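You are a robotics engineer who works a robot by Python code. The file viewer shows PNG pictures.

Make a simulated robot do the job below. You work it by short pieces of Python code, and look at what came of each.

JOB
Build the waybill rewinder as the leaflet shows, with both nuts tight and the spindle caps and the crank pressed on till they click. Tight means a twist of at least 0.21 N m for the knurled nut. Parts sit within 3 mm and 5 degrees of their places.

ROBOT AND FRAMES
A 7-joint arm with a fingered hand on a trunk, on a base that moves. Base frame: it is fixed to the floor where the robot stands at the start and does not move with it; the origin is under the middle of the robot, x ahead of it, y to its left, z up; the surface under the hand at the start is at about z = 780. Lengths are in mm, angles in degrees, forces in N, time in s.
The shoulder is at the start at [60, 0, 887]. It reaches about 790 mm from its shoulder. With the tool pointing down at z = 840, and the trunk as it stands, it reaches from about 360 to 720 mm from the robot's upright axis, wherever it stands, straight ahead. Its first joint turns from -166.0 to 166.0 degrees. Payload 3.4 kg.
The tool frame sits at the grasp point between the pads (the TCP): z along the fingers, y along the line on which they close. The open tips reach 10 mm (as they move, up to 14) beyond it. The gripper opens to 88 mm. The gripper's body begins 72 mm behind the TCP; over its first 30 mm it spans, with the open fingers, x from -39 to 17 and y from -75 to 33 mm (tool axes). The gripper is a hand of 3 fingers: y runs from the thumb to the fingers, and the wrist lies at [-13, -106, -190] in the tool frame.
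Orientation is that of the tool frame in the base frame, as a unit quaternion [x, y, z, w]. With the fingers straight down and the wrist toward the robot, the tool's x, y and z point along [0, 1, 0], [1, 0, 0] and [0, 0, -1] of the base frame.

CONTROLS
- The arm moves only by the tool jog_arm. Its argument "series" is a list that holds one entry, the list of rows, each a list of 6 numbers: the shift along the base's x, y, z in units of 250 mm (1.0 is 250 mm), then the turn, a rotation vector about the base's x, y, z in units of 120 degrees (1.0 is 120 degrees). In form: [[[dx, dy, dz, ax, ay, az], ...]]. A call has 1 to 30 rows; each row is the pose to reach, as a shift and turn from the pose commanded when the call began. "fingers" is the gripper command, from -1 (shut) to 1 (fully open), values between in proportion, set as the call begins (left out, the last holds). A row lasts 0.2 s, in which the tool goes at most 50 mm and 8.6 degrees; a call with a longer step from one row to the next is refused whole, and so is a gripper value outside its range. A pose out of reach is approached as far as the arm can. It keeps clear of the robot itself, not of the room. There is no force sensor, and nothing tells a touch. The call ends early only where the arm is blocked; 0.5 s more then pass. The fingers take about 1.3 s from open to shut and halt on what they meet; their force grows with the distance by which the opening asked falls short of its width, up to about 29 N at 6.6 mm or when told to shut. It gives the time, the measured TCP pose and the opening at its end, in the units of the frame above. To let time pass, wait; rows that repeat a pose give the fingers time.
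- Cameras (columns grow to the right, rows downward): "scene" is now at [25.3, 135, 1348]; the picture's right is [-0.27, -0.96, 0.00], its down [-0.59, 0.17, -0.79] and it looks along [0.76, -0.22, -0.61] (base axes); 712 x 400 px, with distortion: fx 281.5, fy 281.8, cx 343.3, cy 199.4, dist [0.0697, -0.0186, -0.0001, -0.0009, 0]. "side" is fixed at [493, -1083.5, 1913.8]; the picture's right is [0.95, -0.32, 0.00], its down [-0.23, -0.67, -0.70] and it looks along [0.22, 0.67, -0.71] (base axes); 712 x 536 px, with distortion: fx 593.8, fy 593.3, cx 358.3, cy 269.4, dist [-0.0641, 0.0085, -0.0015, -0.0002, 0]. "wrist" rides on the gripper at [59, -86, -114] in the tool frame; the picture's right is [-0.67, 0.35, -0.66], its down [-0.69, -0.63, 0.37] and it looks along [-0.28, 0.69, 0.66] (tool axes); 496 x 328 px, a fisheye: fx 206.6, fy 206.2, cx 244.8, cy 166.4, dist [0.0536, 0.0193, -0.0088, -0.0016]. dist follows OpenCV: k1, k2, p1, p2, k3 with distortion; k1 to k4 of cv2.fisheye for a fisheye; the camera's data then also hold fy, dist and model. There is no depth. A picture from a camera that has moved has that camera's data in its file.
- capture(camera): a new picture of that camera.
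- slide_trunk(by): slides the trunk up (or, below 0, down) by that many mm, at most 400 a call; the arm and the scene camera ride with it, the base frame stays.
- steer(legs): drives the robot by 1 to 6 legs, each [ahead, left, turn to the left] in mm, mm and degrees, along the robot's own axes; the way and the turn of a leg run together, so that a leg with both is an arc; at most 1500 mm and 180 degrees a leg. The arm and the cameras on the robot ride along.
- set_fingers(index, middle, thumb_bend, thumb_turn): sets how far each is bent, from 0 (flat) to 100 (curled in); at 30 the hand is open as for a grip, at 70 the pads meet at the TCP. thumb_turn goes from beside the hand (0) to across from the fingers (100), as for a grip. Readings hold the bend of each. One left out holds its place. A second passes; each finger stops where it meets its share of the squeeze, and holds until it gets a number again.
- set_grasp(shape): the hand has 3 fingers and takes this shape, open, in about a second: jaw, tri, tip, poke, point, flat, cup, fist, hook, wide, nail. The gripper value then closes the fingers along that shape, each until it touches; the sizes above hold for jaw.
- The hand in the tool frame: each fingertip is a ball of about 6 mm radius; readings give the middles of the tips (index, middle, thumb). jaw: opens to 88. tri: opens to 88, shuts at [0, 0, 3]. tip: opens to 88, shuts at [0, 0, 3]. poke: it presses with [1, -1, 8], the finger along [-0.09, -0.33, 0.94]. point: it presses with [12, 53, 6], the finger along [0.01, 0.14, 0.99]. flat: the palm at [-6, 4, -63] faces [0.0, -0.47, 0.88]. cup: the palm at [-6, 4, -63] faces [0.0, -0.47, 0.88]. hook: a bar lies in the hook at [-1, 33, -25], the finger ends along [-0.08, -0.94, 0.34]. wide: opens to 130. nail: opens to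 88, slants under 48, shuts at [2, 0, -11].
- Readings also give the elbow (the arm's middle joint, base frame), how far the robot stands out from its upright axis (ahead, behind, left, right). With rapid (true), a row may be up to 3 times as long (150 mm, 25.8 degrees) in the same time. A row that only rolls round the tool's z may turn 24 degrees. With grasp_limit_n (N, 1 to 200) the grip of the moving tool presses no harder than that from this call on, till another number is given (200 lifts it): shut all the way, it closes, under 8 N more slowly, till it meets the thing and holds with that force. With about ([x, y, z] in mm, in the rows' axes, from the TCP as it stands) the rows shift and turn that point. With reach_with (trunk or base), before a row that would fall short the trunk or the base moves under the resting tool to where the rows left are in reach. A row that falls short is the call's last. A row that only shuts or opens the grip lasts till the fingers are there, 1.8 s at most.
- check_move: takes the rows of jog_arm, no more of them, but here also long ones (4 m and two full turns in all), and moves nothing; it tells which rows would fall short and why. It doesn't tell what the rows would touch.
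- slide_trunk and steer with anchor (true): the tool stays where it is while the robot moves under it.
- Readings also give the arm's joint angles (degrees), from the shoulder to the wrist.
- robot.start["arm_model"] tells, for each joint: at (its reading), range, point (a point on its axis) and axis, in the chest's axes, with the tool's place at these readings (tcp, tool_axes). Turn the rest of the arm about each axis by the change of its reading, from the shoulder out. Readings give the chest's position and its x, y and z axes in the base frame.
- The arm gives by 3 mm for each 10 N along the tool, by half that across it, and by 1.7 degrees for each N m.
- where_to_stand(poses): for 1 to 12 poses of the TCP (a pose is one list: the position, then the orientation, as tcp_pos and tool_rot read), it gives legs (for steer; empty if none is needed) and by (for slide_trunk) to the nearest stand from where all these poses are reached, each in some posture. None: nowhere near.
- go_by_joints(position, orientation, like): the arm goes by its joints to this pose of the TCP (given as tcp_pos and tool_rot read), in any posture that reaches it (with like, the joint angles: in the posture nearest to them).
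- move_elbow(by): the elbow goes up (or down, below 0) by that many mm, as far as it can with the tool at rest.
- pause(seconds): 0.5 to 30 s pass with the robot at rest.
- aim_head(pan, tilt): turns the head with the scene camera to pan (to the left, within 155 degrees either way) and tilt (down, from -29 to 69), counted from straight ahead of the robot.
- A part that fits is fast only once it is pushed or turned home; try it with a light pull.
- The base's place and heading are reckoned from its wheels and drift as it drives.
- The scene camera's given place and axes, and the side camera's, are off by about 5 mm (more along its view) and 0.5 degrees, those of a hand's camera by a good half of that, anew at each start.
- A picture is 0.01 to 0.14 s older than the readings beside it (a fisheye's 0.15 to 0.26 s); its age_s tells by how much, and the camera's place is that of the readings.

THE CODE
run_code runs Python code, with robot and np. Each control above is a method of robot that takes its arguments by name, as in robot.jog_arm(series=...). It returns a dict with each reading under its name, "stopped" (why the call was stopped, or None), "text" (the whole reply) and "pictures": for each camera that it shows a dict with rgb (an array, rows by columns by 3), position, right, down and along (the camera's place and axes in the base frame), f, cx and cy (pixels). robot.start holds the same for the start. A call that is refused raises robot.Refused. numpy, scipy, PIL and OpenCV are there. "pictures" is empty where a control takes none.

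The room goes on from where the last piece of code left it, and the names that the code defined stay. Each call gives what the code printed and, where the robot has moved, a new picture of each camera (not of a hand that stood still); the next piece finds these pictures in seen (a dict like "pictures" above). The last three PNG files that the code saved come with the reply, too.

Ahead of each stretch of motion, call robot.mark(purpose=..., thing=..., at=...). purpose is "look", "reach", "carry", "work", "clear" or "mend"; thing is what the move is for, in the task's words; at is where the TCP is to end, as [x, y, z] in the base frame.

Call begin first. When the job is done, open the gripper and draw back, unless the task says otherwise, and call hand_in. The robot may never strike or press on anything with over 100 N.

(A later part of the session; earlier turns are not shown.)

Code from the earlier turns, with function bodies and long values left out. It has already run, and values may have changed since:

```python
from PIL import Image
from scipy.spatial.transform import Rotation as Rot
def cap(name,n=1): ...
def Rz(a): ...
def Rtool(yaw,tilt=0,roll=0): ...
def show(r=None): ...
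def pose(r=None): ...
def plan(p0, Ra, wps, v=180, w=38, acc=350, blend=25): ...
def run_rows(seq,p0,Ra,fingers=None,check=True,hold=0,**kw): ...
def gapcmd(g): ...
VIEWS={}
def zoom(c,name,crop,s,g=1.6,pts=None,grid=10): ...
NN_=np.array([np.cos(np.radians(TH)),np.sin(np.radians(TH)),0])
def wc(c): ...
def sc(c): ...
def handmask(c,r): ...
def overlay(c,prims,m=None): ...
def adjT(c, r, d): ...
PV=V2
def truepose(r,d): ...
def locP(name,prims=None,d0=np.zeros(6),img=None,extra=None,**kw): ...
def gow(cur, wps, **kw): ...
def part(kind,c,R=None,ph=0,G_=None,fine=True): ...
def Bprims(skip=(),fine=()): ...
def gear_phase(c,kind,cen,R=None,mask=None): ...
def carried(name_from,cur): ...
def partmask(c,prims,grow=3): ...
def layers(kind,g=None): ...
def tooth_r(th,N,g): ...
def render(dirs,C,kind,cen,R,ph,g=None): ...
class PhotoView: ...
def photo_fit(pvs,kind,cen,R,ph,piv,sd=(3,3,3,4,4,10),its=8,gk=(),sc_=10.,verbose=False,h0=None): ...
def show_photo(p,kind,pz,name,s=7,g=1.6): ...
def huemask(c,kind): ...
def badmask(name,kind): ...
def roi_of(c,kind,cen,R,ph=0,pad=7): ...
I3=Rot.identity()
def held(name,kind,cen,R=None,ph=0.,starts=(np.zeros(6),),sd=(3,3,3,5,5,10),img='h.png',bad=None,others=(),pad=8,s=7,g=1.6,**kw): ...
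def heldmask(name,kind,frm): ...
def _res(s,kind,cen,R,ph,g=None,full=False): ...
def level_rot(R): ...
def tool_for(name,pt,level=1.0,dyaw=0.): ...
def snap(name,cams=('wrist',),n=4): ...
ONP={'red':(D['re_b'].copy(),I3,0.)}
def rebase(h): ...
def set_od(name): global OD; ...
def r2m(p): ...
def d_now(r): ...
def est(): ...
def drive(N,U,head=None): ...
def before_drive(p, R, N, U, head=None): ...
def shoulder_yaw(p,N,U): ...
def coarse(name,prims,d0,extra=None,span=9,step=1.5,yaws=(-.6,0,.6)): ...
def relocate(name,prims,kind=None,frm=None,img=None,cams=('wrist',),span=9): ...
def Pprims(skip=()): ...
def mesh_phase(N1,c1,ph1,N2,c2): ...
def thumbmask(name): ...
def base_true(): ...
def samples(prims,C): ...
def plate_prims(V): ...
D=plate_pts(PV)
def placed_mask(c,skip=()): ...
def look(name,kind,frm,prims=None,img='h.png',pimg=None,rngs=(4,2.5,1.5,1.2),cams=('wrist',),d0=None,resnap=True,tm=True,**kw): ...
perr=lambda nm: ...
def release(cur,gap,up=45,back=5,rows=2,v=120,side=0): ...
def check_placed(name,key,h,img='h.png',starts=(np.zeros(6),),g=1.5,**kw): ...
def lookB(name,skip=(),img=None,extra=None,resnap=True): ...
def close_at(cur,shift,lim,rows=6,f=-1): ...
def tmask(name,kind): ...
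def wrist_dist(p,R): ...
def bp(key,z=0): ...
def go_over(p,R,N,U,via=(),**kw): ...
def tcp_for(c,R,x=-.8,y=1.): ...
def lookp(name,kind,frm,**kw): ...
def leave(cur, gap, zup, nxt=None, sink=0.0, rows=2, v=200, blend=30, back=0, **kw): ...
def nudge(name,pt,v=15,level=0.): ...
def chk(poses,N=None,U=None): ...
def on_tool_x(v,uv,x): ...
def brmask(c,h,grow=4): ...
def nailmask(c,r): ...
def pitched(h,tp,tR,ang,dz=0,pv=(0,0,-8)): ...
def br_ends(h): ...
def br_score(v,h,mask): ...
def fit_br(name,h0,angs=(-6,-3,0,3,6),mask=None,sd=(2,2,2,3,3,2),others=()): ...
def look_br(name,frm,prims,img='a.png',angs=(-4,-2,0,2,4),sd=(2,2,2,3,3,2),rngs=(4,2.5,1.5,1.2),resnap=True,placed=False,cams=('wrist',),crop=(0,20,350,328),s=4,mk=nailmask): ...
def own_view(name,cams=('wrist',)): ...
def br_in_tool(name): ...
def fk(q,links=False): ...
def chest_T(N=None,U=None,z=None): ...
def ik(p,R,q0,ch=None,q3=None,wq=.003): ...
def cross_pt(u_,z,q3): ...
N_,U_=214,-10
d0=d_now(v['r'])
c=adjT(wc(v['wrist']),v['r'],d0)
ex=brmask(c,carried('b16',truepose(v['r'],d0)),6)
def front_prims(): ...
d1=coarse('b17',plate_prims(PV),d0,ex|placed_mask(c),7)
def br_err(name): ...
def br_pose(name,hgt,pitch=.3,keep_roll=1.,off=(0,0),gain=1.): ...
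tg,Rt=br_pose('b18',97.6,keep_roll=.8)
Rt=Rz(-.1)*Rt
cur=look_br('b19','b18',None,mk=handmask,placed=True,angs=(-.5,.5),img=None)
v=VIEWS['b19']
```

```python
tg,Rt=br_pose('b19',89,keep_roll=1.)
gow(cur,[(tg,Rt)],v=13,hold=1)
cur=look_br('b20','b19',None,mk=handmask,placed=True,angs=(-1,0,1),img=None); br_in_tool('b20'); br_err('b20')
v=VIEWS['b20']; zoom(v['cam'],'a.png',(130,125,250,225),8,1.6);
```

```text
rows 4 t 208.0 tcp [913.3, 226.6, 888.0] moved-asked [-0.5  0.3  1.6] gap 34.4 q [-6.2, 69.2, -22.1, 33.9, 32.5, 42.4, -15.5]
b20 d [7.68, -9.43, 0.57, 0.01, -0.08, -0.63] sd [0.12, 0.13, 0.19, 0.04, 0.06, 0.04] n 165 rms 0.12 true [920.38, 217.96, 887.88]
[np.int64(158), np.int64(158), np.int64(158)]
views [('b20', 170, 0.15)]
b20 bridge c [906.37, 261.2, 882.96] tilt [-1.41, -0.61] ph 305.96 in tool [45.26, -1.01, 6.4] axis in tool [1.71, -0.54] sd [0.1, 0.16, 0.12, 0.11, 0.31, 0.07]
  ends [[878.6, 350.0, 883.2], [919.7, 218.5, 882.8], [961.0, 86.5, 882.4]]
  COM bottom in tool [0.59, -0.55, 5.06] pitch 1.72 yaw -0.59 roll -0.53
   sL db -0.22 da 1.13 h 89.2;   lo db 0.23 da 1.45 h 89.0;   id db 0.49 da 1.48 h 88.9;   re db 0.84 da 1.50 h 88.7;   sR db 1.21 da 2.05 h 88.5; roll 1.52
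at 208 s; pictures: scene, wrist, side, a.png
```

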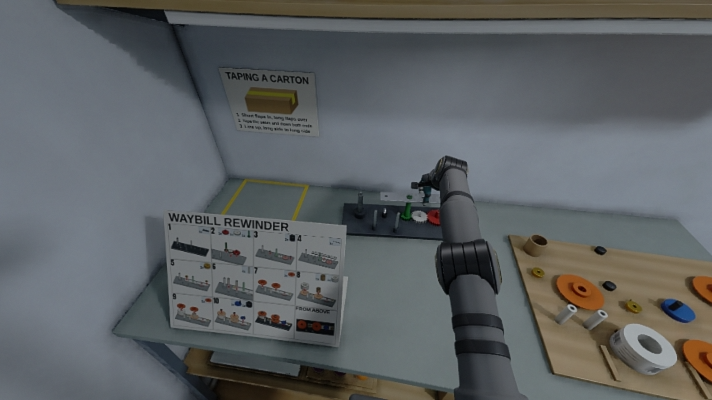

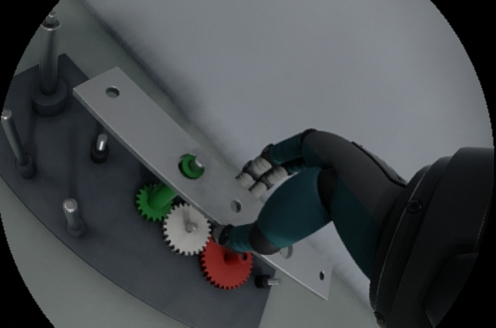

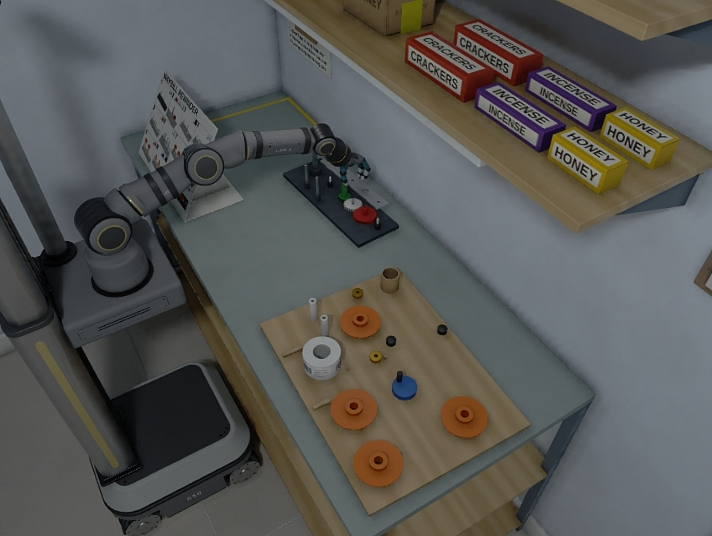

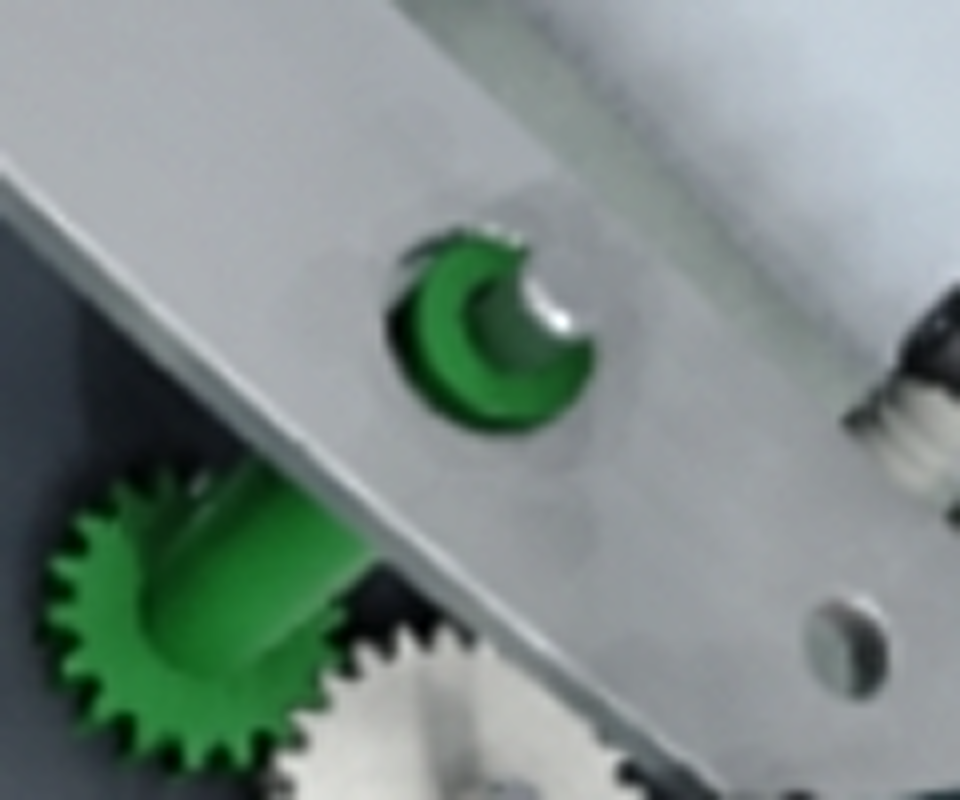

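```python
tg,Rt=br_pose('b20',41.5,keep_roll=.8); Rt=Rz(.15)*Rt
gow(cur,[(np.r_[tg[:2],cur[0][2]-8],None),(tg,Rt)],v=40,hold=1,blend=3)
cur=look_br('b21','b20',None,mk=handmask,placed=True,angs=(-1,0,1)); br_in_tool('b21'); br_err('b21')
```

```text
rows 7 t 210.2 tcp [913.6, 226.1, 840.6] moved-asked [ 0.3  1.  -0.3] gap 34.4 q [-6.0, 73.8, -21.3, 33.9, 32.4, 38.2, -15.8]
b21 d [6.71, -7.72, -0.16, 0.08, -0.06, -0.49] sd [0.07, 0.1, 0.16, 0.04, 0.06, 0.05] n 126 rms 0.09 true [920.32, 215.99, 840.69]
[np.int64(169), np.int64(169), np.int64(169)]
views [('b21', 176, 0.15)]
b21 bridge c [906.56, 259.59, 834.94] tilt [-1.21, 0.54] ph 305.88 in tool [45.56, -0.94, 6.81] axis in tool [2.2, -0.6] sd [0.1, 0.14, 0.13, 0.11, 0.32, 0.07]
  ends [[879.5, 348.6, 833.5], [919.6, 216.8, 835.6], [959.7, 84.5, 837.7]]
  COM bottom in tool [0.89, -0.54, 5.09] pitch 2.2 yaw -0.51 roll -0.58
   sL db 0.11 da -0.48 h 39.9;   lo db -0.07 da -0.15 h 41.0;   id db -0.17 da -0.11 h 41.7;   re db -0.31 da -0.09 h 42.6;   sR db -0.46 da 0.47 h 43.5; roll 1.00
at 210 s; pictures: scene, wrist, side, a.png
```

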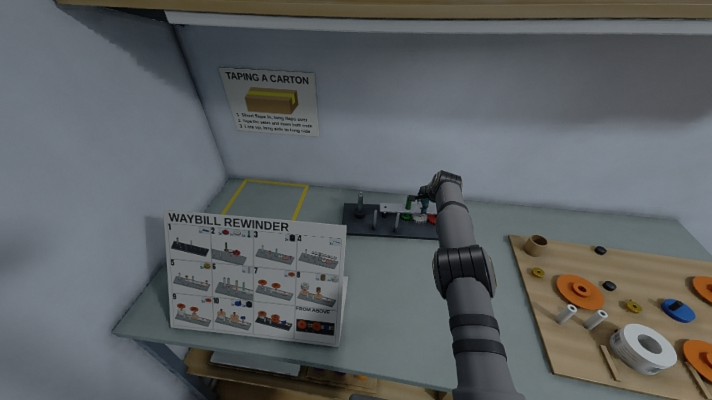

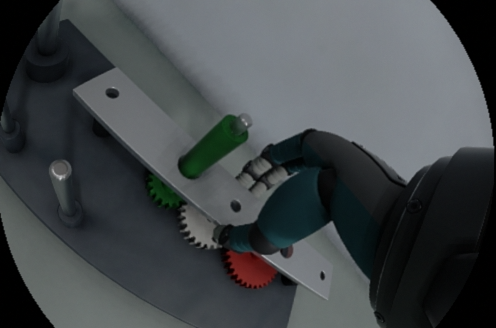

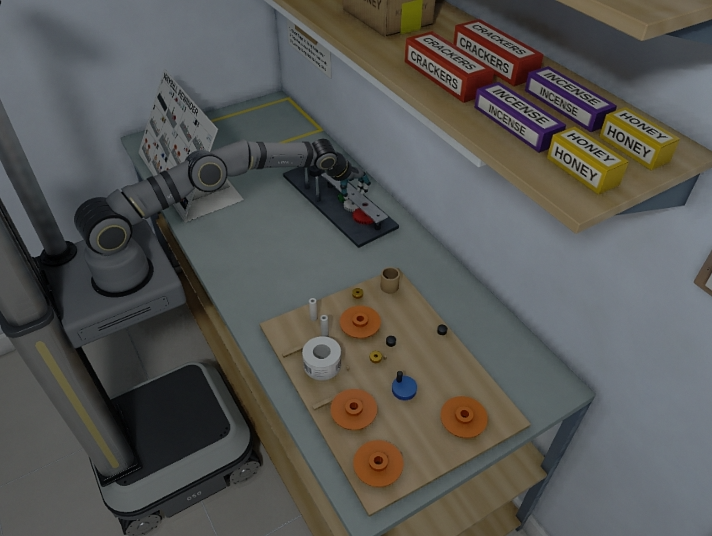

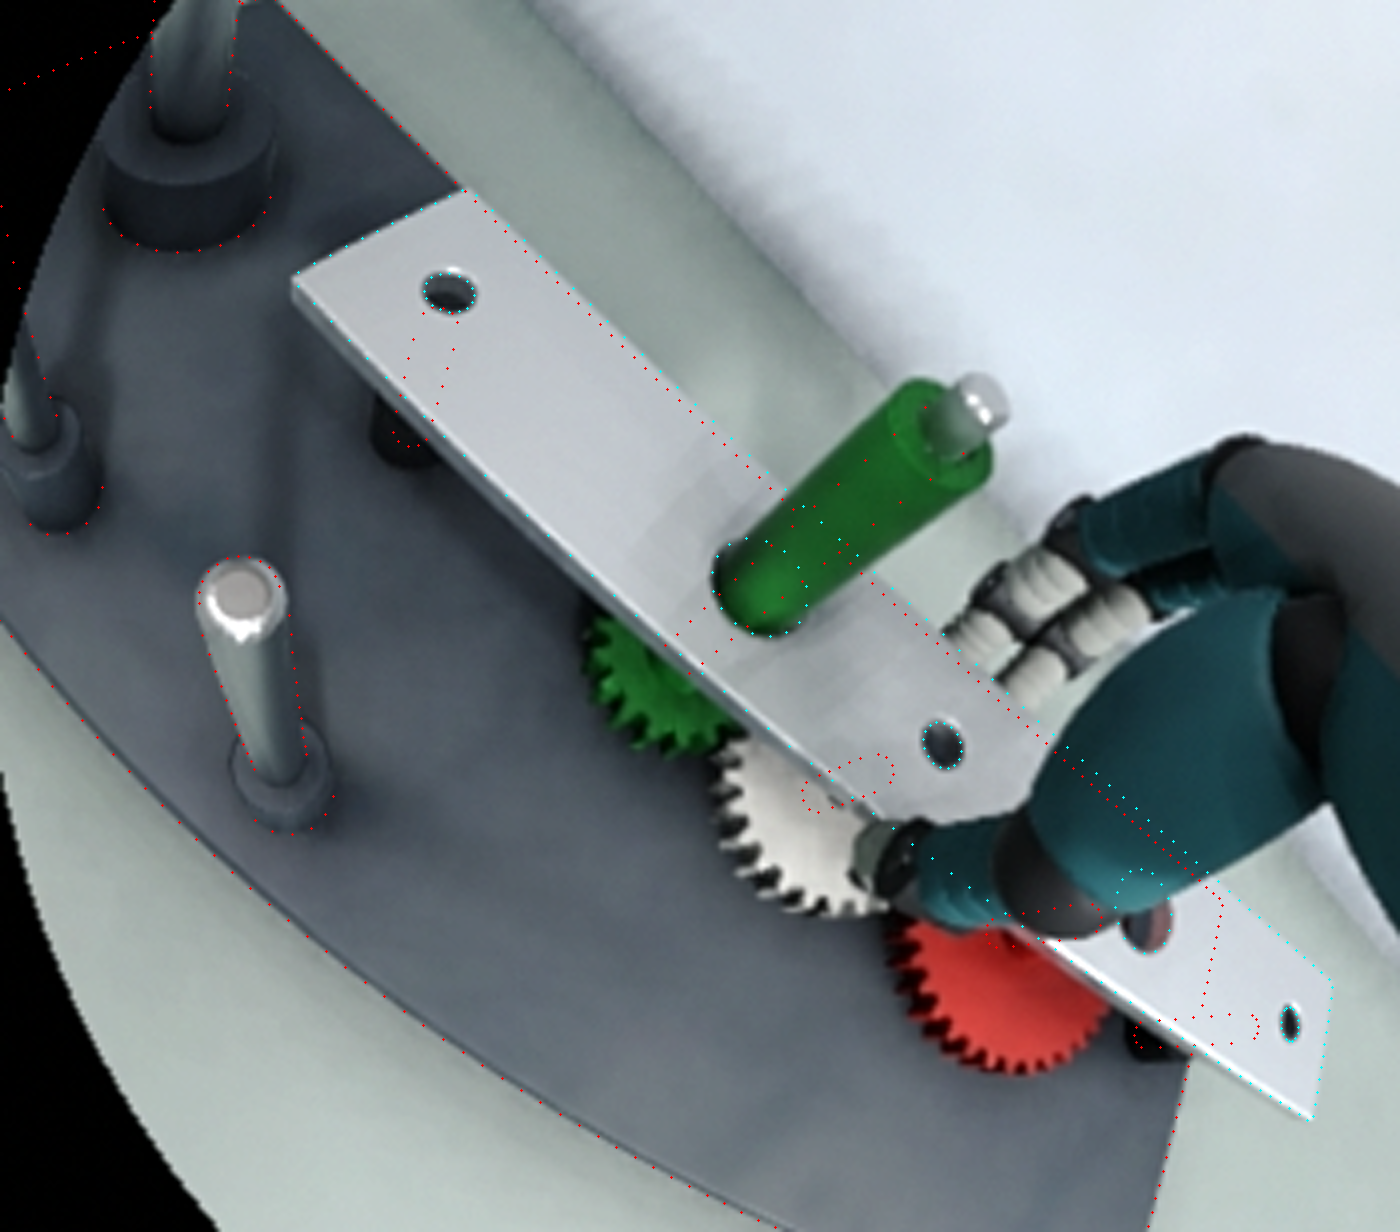

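```python
gow(cur,[(cur[0]+[0,0,-11],None)],v=11,hold=1)
cur=look_br('b22','b21',None,mk=handmask,placed=True,angs=(-2,0,2)); br_in_tool('b22'); br_err('b22')
```

```text
rows 6 t 211.7 tcp [914.4, 226.3, 829.4] moved-asked [ 0.8  0.2 -0.2] gap 34.4 q [-5.9, 75.0, -21.0, 33.4, 32.4, 37.3, -15.8]
b22 d [7.15, -7.8, -0.66, 0.12, -0.02, -0.5] sd [0.07, 0.1, 0.15, 0.04, 0.05, 0.05] n 118 rms 0.09 true [920.61, 216.19, 831.03]
[np.int64(92), np.int64(163), np.int64(163)]
views [('b22', 178, 0.13)]
b22 bridge c [906.68, 259.74, 826.25] tilt [-1.05, -0.53] ph 306.04 in tool [45.59, -1.09, 5.82] axis in tool [1.11, -0.73] sd [0.1, 0.15, 0.13, 0.11, 0.27, 0.07]
  ends [[879.4, 348.6, 826.6], [919.8, 217.0, 826.1], [960.4, 84.8, 825.6]]
  COM bottom in tool [0.9, -0.58, 4.95] pitch 1.12 yaw -0.66 roll -0.71
   sL db 0.04 da -0.35 h 32.6;   lo db 0.09 da -0.03 h 32.3;   id db 0.12 da -0.00 h 32.2;   re db 0.16 da 0.01 h 31.9;   sR db 0.20 da 0.57 h 31.7; roll 1.16
at 212 s; pictures: scene, wrist, side, a.png
```

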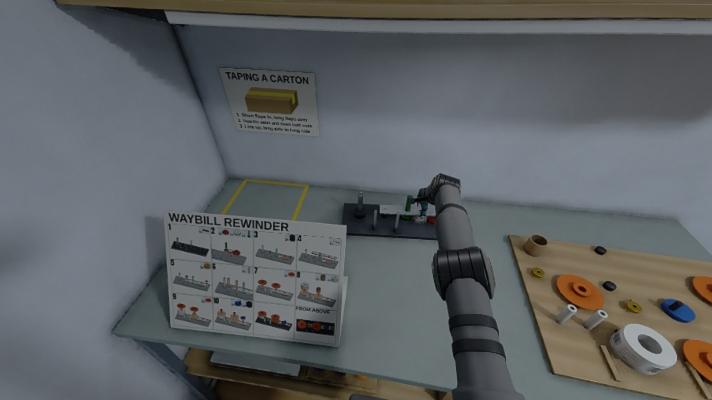

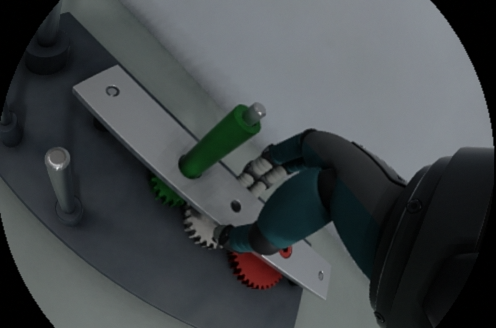

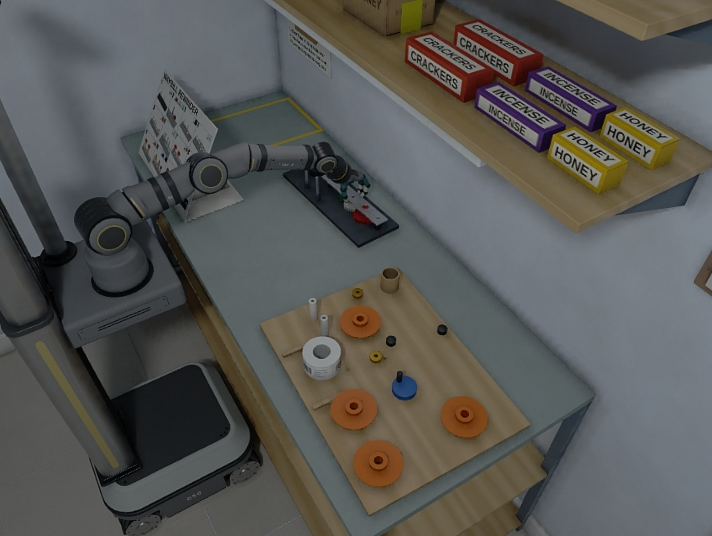

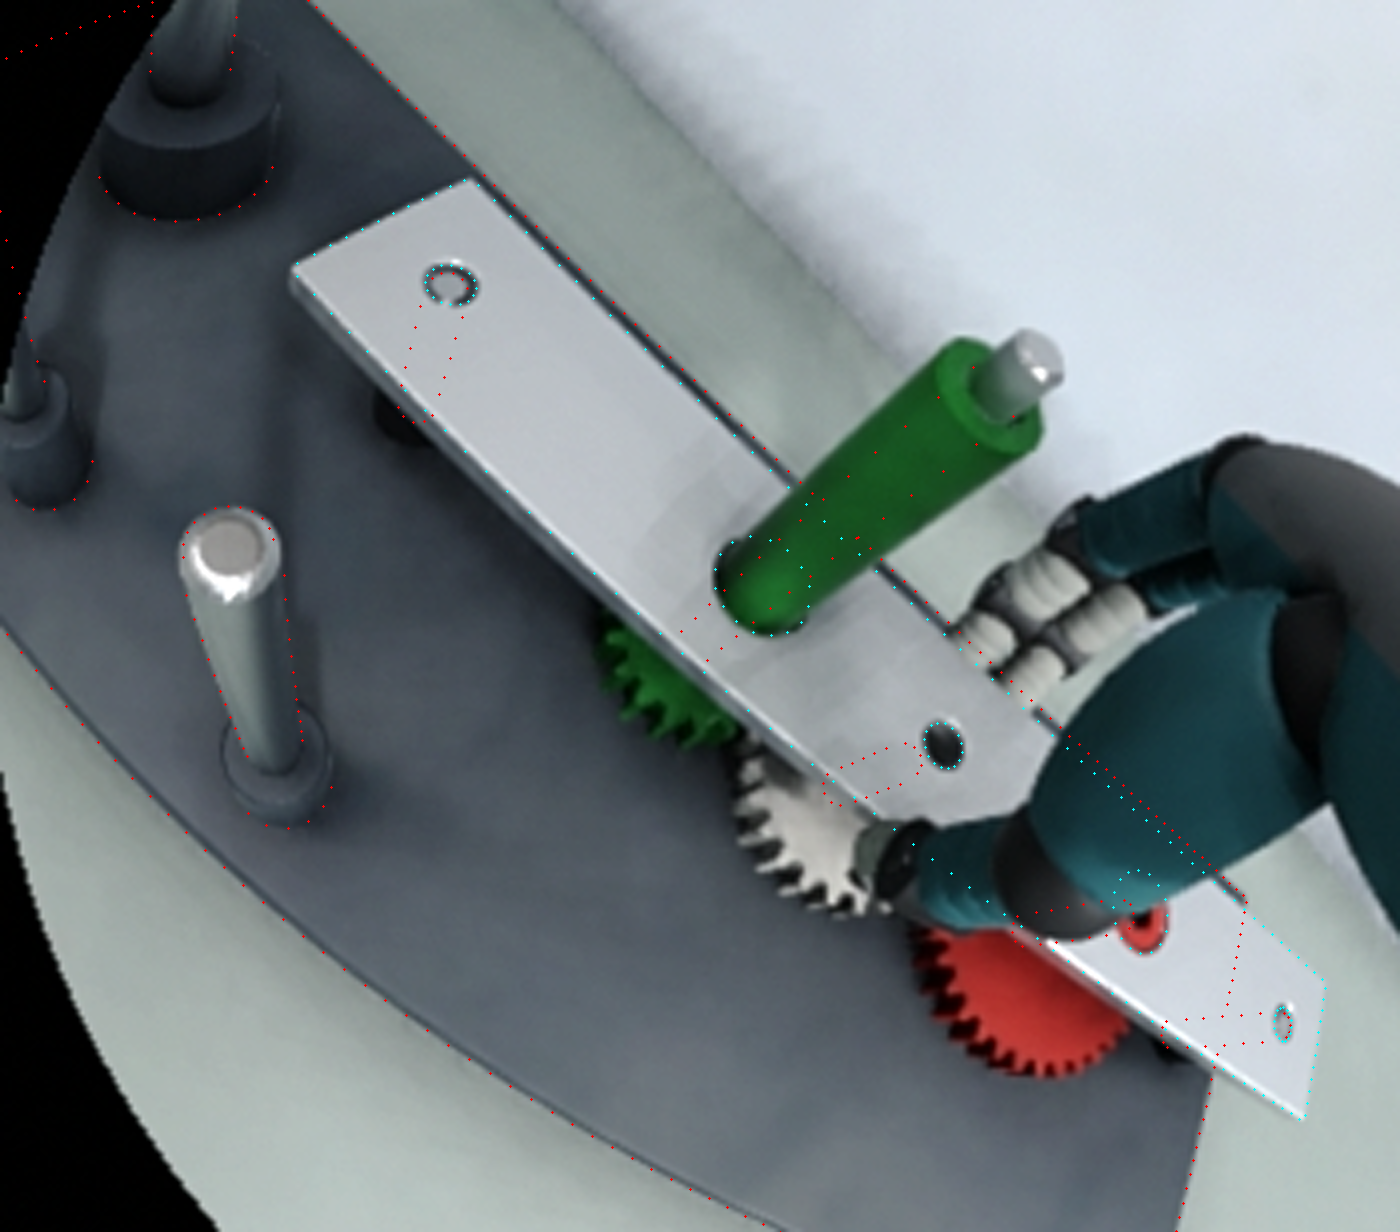

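```python
gow(cur,[(cur[0]+[0,0,-17.2],None)],v=16,hold=1)
cur=look_br('b23','b22',None,mk=handmask,placed=True,angs=(-2,0,2)); br_in_tool('b23'); br_err('b23')
```

```text
rows 6 t 213.4 tcp [913.1, 225.5, 815.6] moved-asked [-1.3 -0.8  3.4] gap 35.6 q [-5.6, 76.9, -20.5, 32.7, 32.5, 35.9, -16.2]
b23 d [7.37, -9.65, -0.36, 0.07, 0.09, -0.6] sd [0.06, 0.12, 0.11, 0.04, 0.04, 0.06] n 137 rms 0.07 true [920.72, 216.28, 815.91]
[np.int64(146), np.int64(146), np.int64(87)]
views [('b23', 160, 0.11)]
b23 bridge c [906.96, 260.22, 810.73] tilt [-1.1, 1.21] ph 305.98 in tool [45.9, -0.83, 6.24] axis in tool [2.81, -0.06] sd [0.11, 0.15, 0.15, 0.11, 0.27, 0.07]
  ends [[879.7, 349.1, 808.3], [920.0, 217.5, 811.9], [960.5, 85.3, 815.5]]
  COM bottom in tool [1.26, -0.35, 4.05] pitch 2.81 yaw -0.62 roll -0.03
   sL db 0.51 da -0.00 h 14.8;   lo db 0.50 da 0.34 h 16.8;   id db 0.49 da 0.39 h 17.9;   re db 0.49 da 0.42 h 19.5;   sR db 0.48 da 1.00 h 21.1; roll 0.70
at 213 s; pictures: scene, wrist, side, a.png
```

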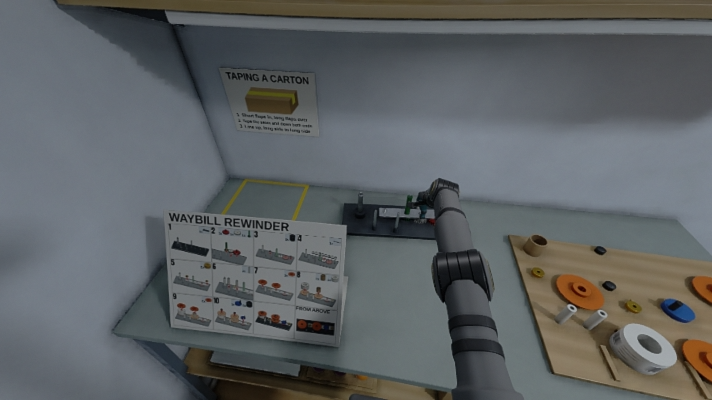

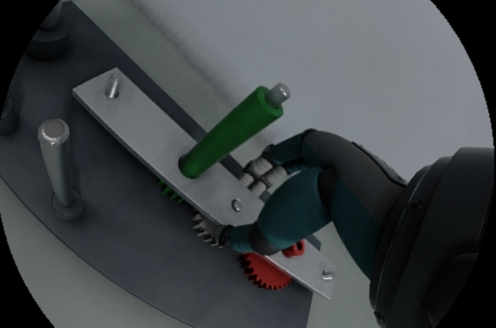

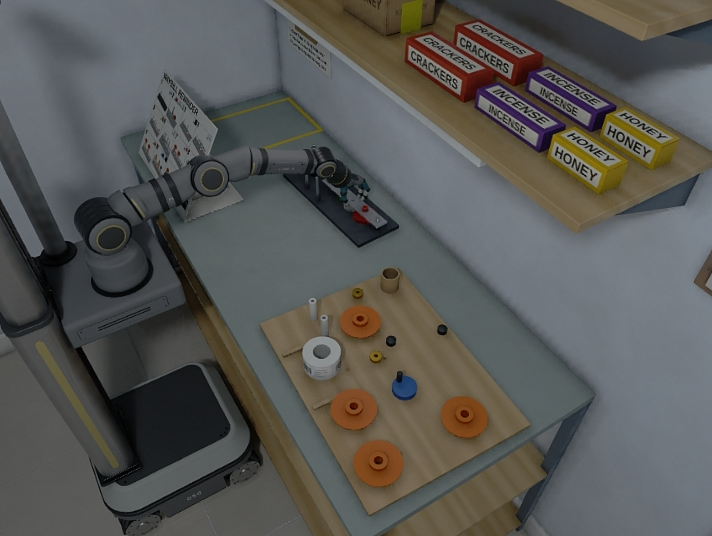

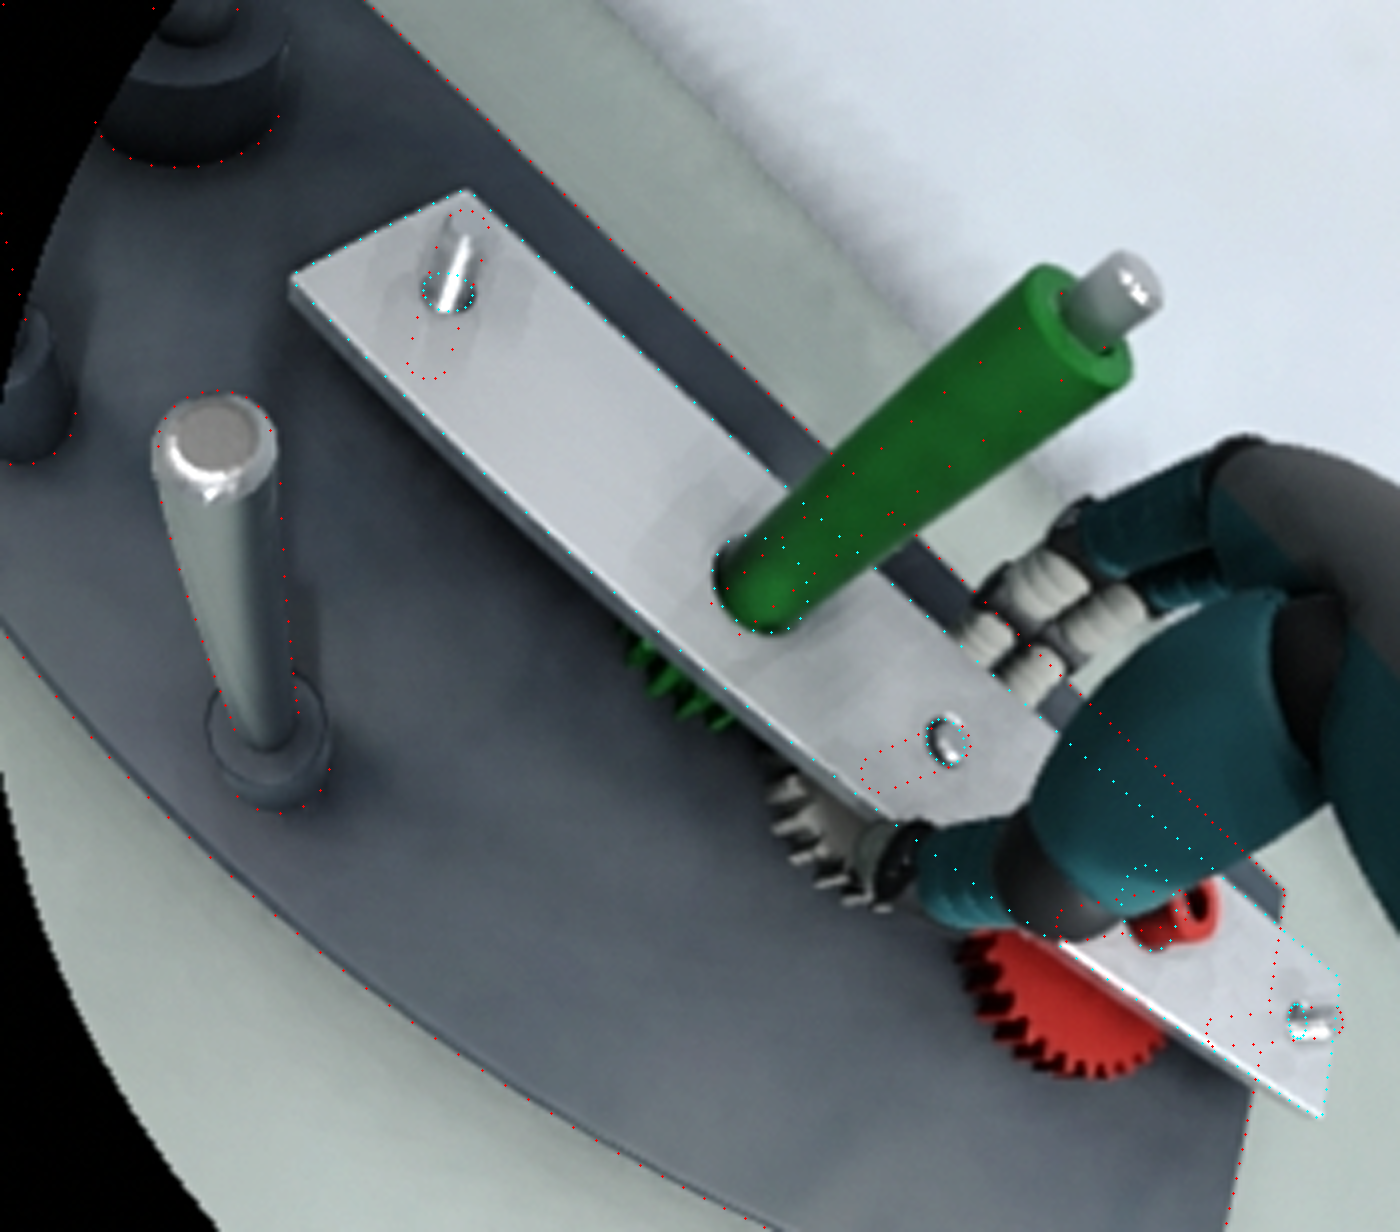

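```python
robot.mark(purpose='clear',thing='bridge',at=(cur[0]+[0,0,50]).round().tolist())
r=run_rows([(cur[0]+[0,0,1],cur[1])]*3+plan(cur[0]+[0,0,1],cur[1],[(cur[0]+[0,0,50]-4*NN_,None)],v=110),*cur,fingers=gapcmd(48),hold=1); show()
hb=(D['lo_b']+[0,0,13],I3,PV['yaw'])
snap('b24'); v=VIEWS['b24']; d0=d_now(v['r']); c=adjT(wc(v['wrist']),v['r'],d0)
cur=locP('b24',None,d0,extra=placed_mask(c)|brmask(c,hb,6),prior=np.array([3,3,1.5,.12,.12,.3])); set_od('b24')
mk=handmask(wc(v['wrist']),v['r'])|partmask(v['cam'],part('green',*ONP['green'],fine=False)[1:],1)
h=fit_br('b24',hb,(-1,0,1),mk,sd=(1,1,3,2,2,1)); br_err('b24')
zoom(v['cam'],'a.png',(50,60,350,328),4,1.7,[(x[0],(0,255,255)) for x in overlay(v['cam'],part('bridge',*h))]);
```

```text
t 215.2 tcp [909.4, 224.8, 861.4] rot [0.594, 0.804, 0.011, -0.006] gap 46.1 bend [49.0, 48.0, 50.0, 100.0] 
  q [-6.7, 69.1, -20.7, 38.4, 31.6, 38.2, -16.4] base [206.3, 34.6, 13.2] chest [205.1, 37.6, 1038.8] stopped None
b24 d [7.36, -8.23, -2.21, 0.1, -0.16, -0.66] sd [0.08, 0.12, 0.13, 0.04, 0.05, 0.04] n 203 rms 0.12 true [916.46, 215.17, 861.41]
[np.int64(143), np.int64(130), np.int64(121)]
views [('b24', 162, 0.14)]
b24 bridge c [906.95, 260.37, 810.5] tilt [-0.86, 1.45] ph 16.94 in tool [44.88, 3.01, 51.99] axis in tool [2.93, 0.24] sd [0.27, 0.29, 0.23, 0.17, 0.36, 0.09]
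  ends [[879.9, 349.3, 807.8], [919.9, 217.6, 811.8], [960.2, 85.4, 815.7]]
   sL db 0.68 da 0.14 h 14.4;   lo db 0.53 da 0.49 h 16.6;   id db 0.44 da 0.53 h 17.8;   re db 0.32 da 0.57 h 19.5;   sR db 0.20 da 1.15 h 21.3; roll 0.41
at 215 s; pictures: scene, wrist, side, a.png
```

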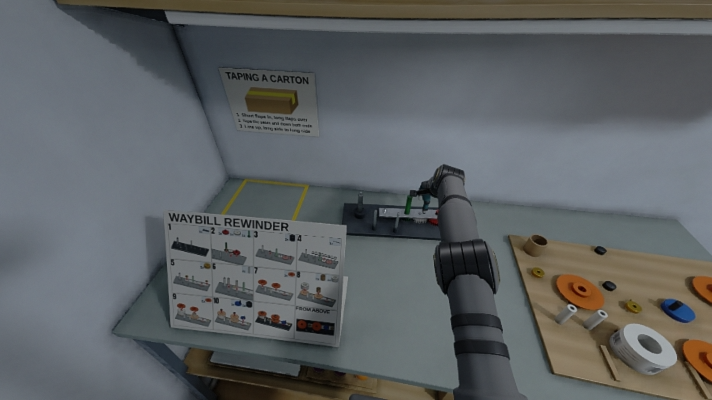

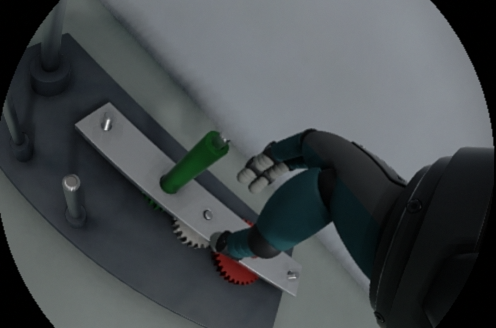

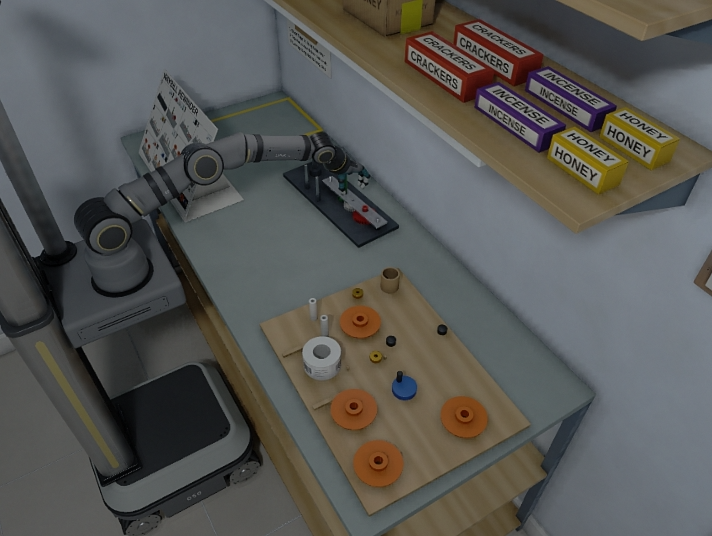

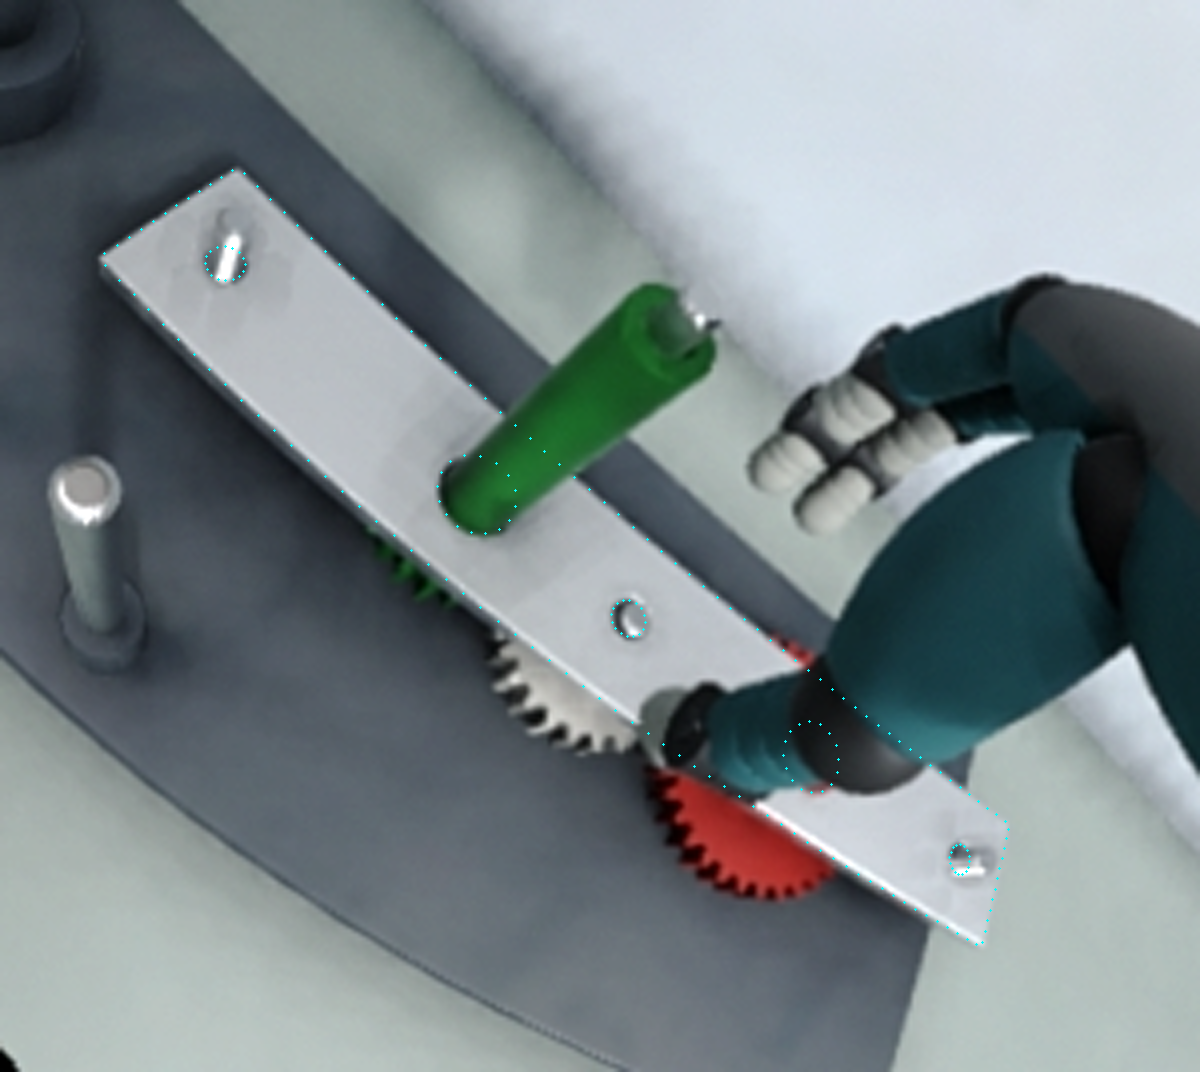

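```python
v=VIEWS['b23']; a_=zoom(v['cam'],None,(205,180,345,300),7,1.5)
v=VIEWS['b24']; b_=zoom(v['cam'],None,(180,185,320,305),7,1.5)
Image.fromarray(a_).save('a.png'); Image.fromarray(b_).save('b.png')
c=sc(cap('side',8)); zoom(c,'c.png',(325,175,405,250),13,2.0);
print({k:round(x,2) for k,x in PV.items()})
```

```text
{'x': 906.58, 'y': 259.75, 'yaw': 17.03, 'z': 793.94, 'a_sup': 160.51, 'a_sL': 75.32, 'a_id': -44.03, 'a_re': -104.04, 'a_sR': -165.6, 'a_rA': 110.02, 'b_rA': -62.42, 'a_rB': 39.9, 'b_rB': -68.32, 'h_sup': 105.5, 'h_s': 37.1, 'h_lo': 105.5, 'h_id': 26.48, 'h_re': 32.62, 'h_r': 86.44, 'aL': 220.15, 'aR': -189.67, 'bF': -85.45, 'bB': 59.36, 'th': 11.5, 'r_boss': 20.17, 'h_boss': 19.57, 'r_sup': 8.43, 'h_sh': 94.0, 'r_p': 3.86, 'r_rb': 8.04, 'h_rb': 18.0, 'r_r': 4.15}
at 215 s; pictures: a.png, b.png, c.png
```

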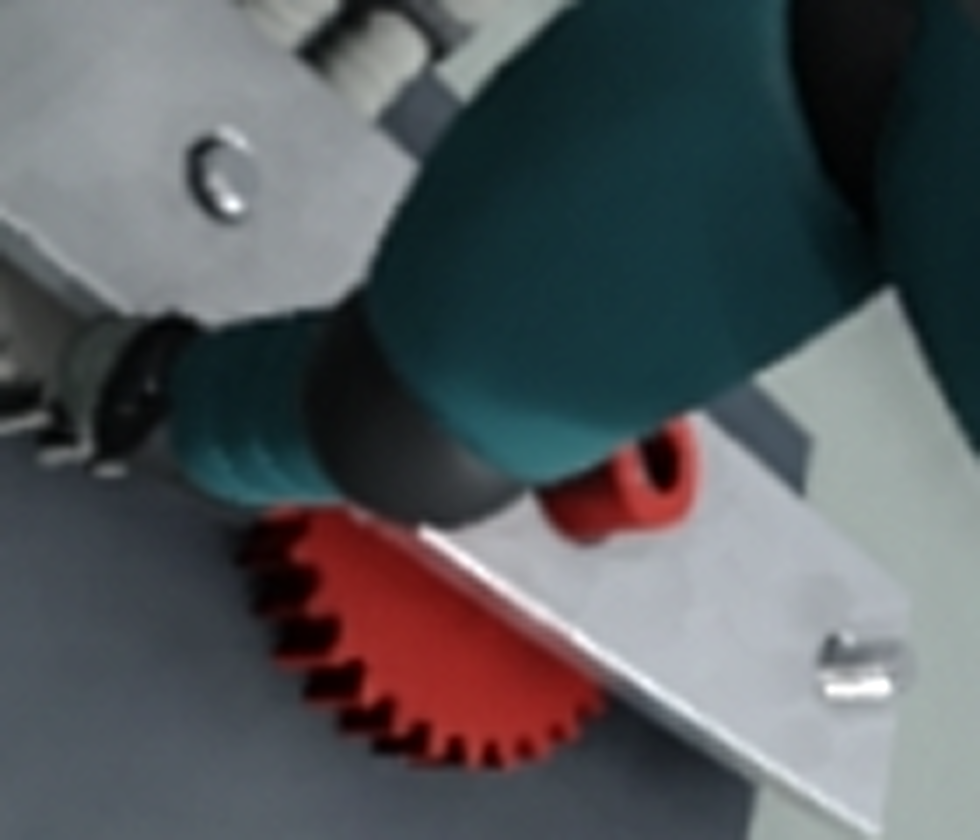

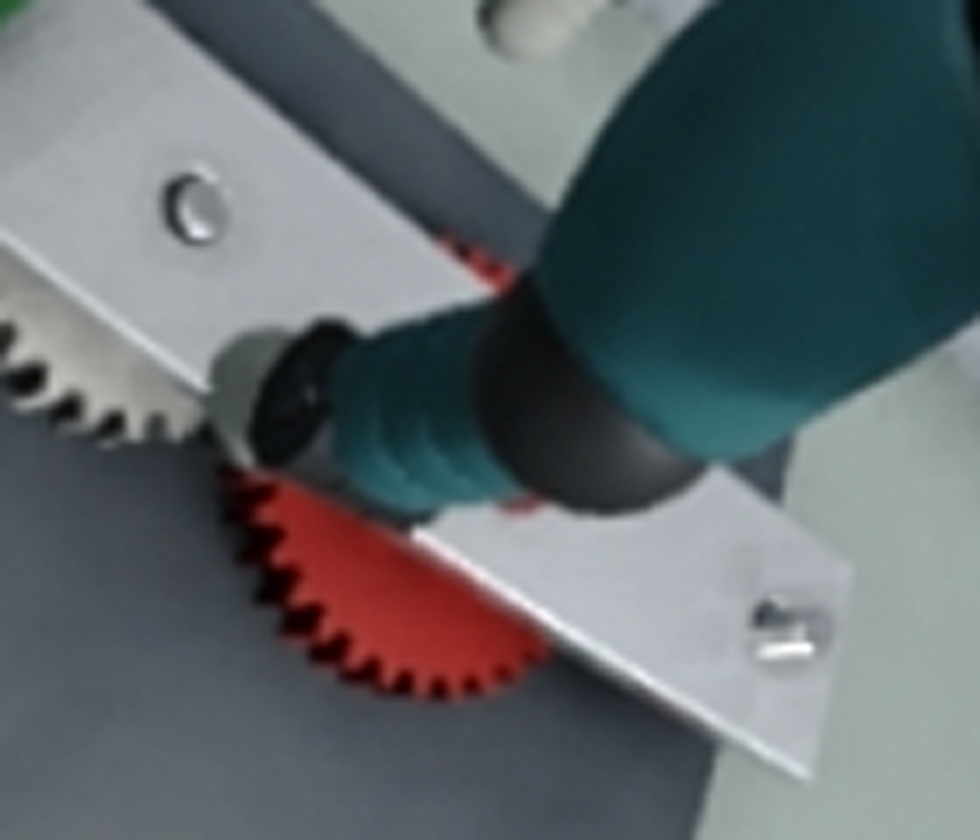

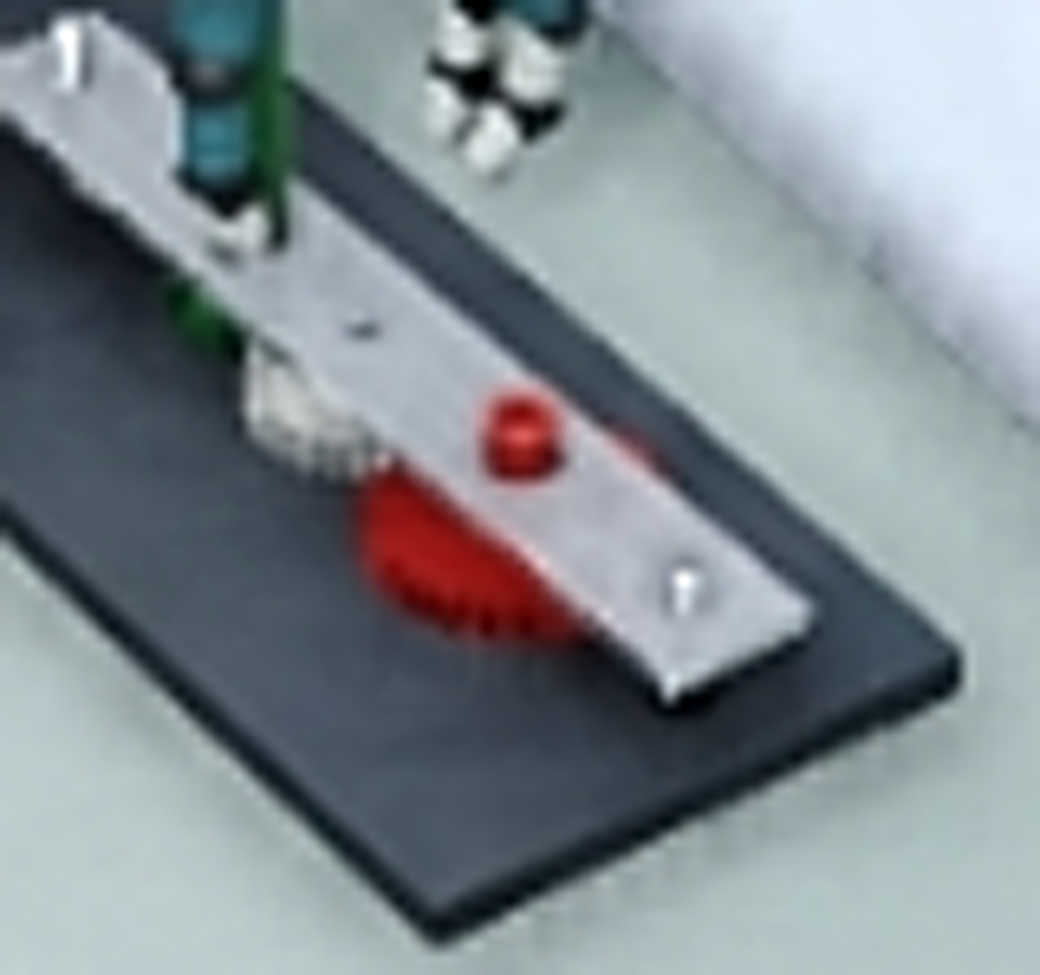

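```python
def pl(a,b,h): return D['lo_b']+Rz(PV['yaw']).apply([b,a,h])
Rp=Rtool(9,5); pp=pl(-135,0,19+9.3); print(wrist_dist(pp,Rp))
robot.mark(purpose='work',thing='bridge',at=pp.round().tolist())
gow(cur,[(pp+[0,0,32],Rp),(pp+[0,0,12],None,70),(pp+[0,0,-2.5],None,14)],fingers=gapcmd(5),hold=1,v=130,blend=12)
snap('b25'); v=VIEWS['b25']; d0=d_now(v['r']); c=adjT(wc(v['wrist']),v['r'],d0)
cur=locP('b25',None,d0,extra=placed_mask(c)|brmask(c,hb,6),prior=np.array([3,3,1.5,.12,.12,.3])); set_od('b25'); print(pp-cur[0])
mk=handmask(wc(v['wrist']),v['r'])|partmask(v['cam'],part('green',*ONP['green'],fine=False)[1:],1)
h=fit_br('b25',(hb[0]+[0,0,1],I3,hb[2]),(-1.5,0,1.5),mk,sd=(.5,.5,3,2,2,.3)); br_err('b25')
zoom(v['cam'],'a.png',(20,40,320,308),4,1.7,[(x[0],(0,255,255)) for x in overlay(v['cam'],part('bridge',*h))]);
```

```text
561.6844990922327
rows 12 t 218.3 tcp [938.4, 138.8, 829.3] moved-asked [-0.7 -1.5  9.6] gap 4.8 q [1.2, 73.2, -18.7, 38.8, 32.9, 28.9, -19.5]
b25 d [6.5, -9.42, -1.46, 0.05, -0.02, -0.57] sd [0.14, 0.33, 0.19, 0.09, 0.11, 0.08] n 98 rms 0.07 true [945.49, 130.46, 829.23]
[ 0.6  0.2 -7. ]
[np.int64(37), np.int64(64), np.int64(99)]
views [('b25', 110, 0.11)]
b25 bridge c [908.31, 259.89, 809.68] tilt [-5.92, -0.16] ph 16.77 in tool [133.69, -17.72, 18.19] axis in tool [0.88, -0.54] sd [0.31, 0.2, 0.72, 0.29, 0.54, 0.17]
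  ends [[881.3, 348.8, 807.1], [921.3, 217.1, 810.9], [961.5, 84.9, 814.7]]
   sL db 1.85 da -0.72 h 13.7;   lo db 1.70 da -0.37 h 15.7;   id db 1.61 da -0.32 h 16.9;   re db 1.49 da -0.29 h 18.6;   sR db 1.37 da 0.29 h 20.3; roll 5.71
at 218 s; pictures: scene, wrist, side, a.png
```

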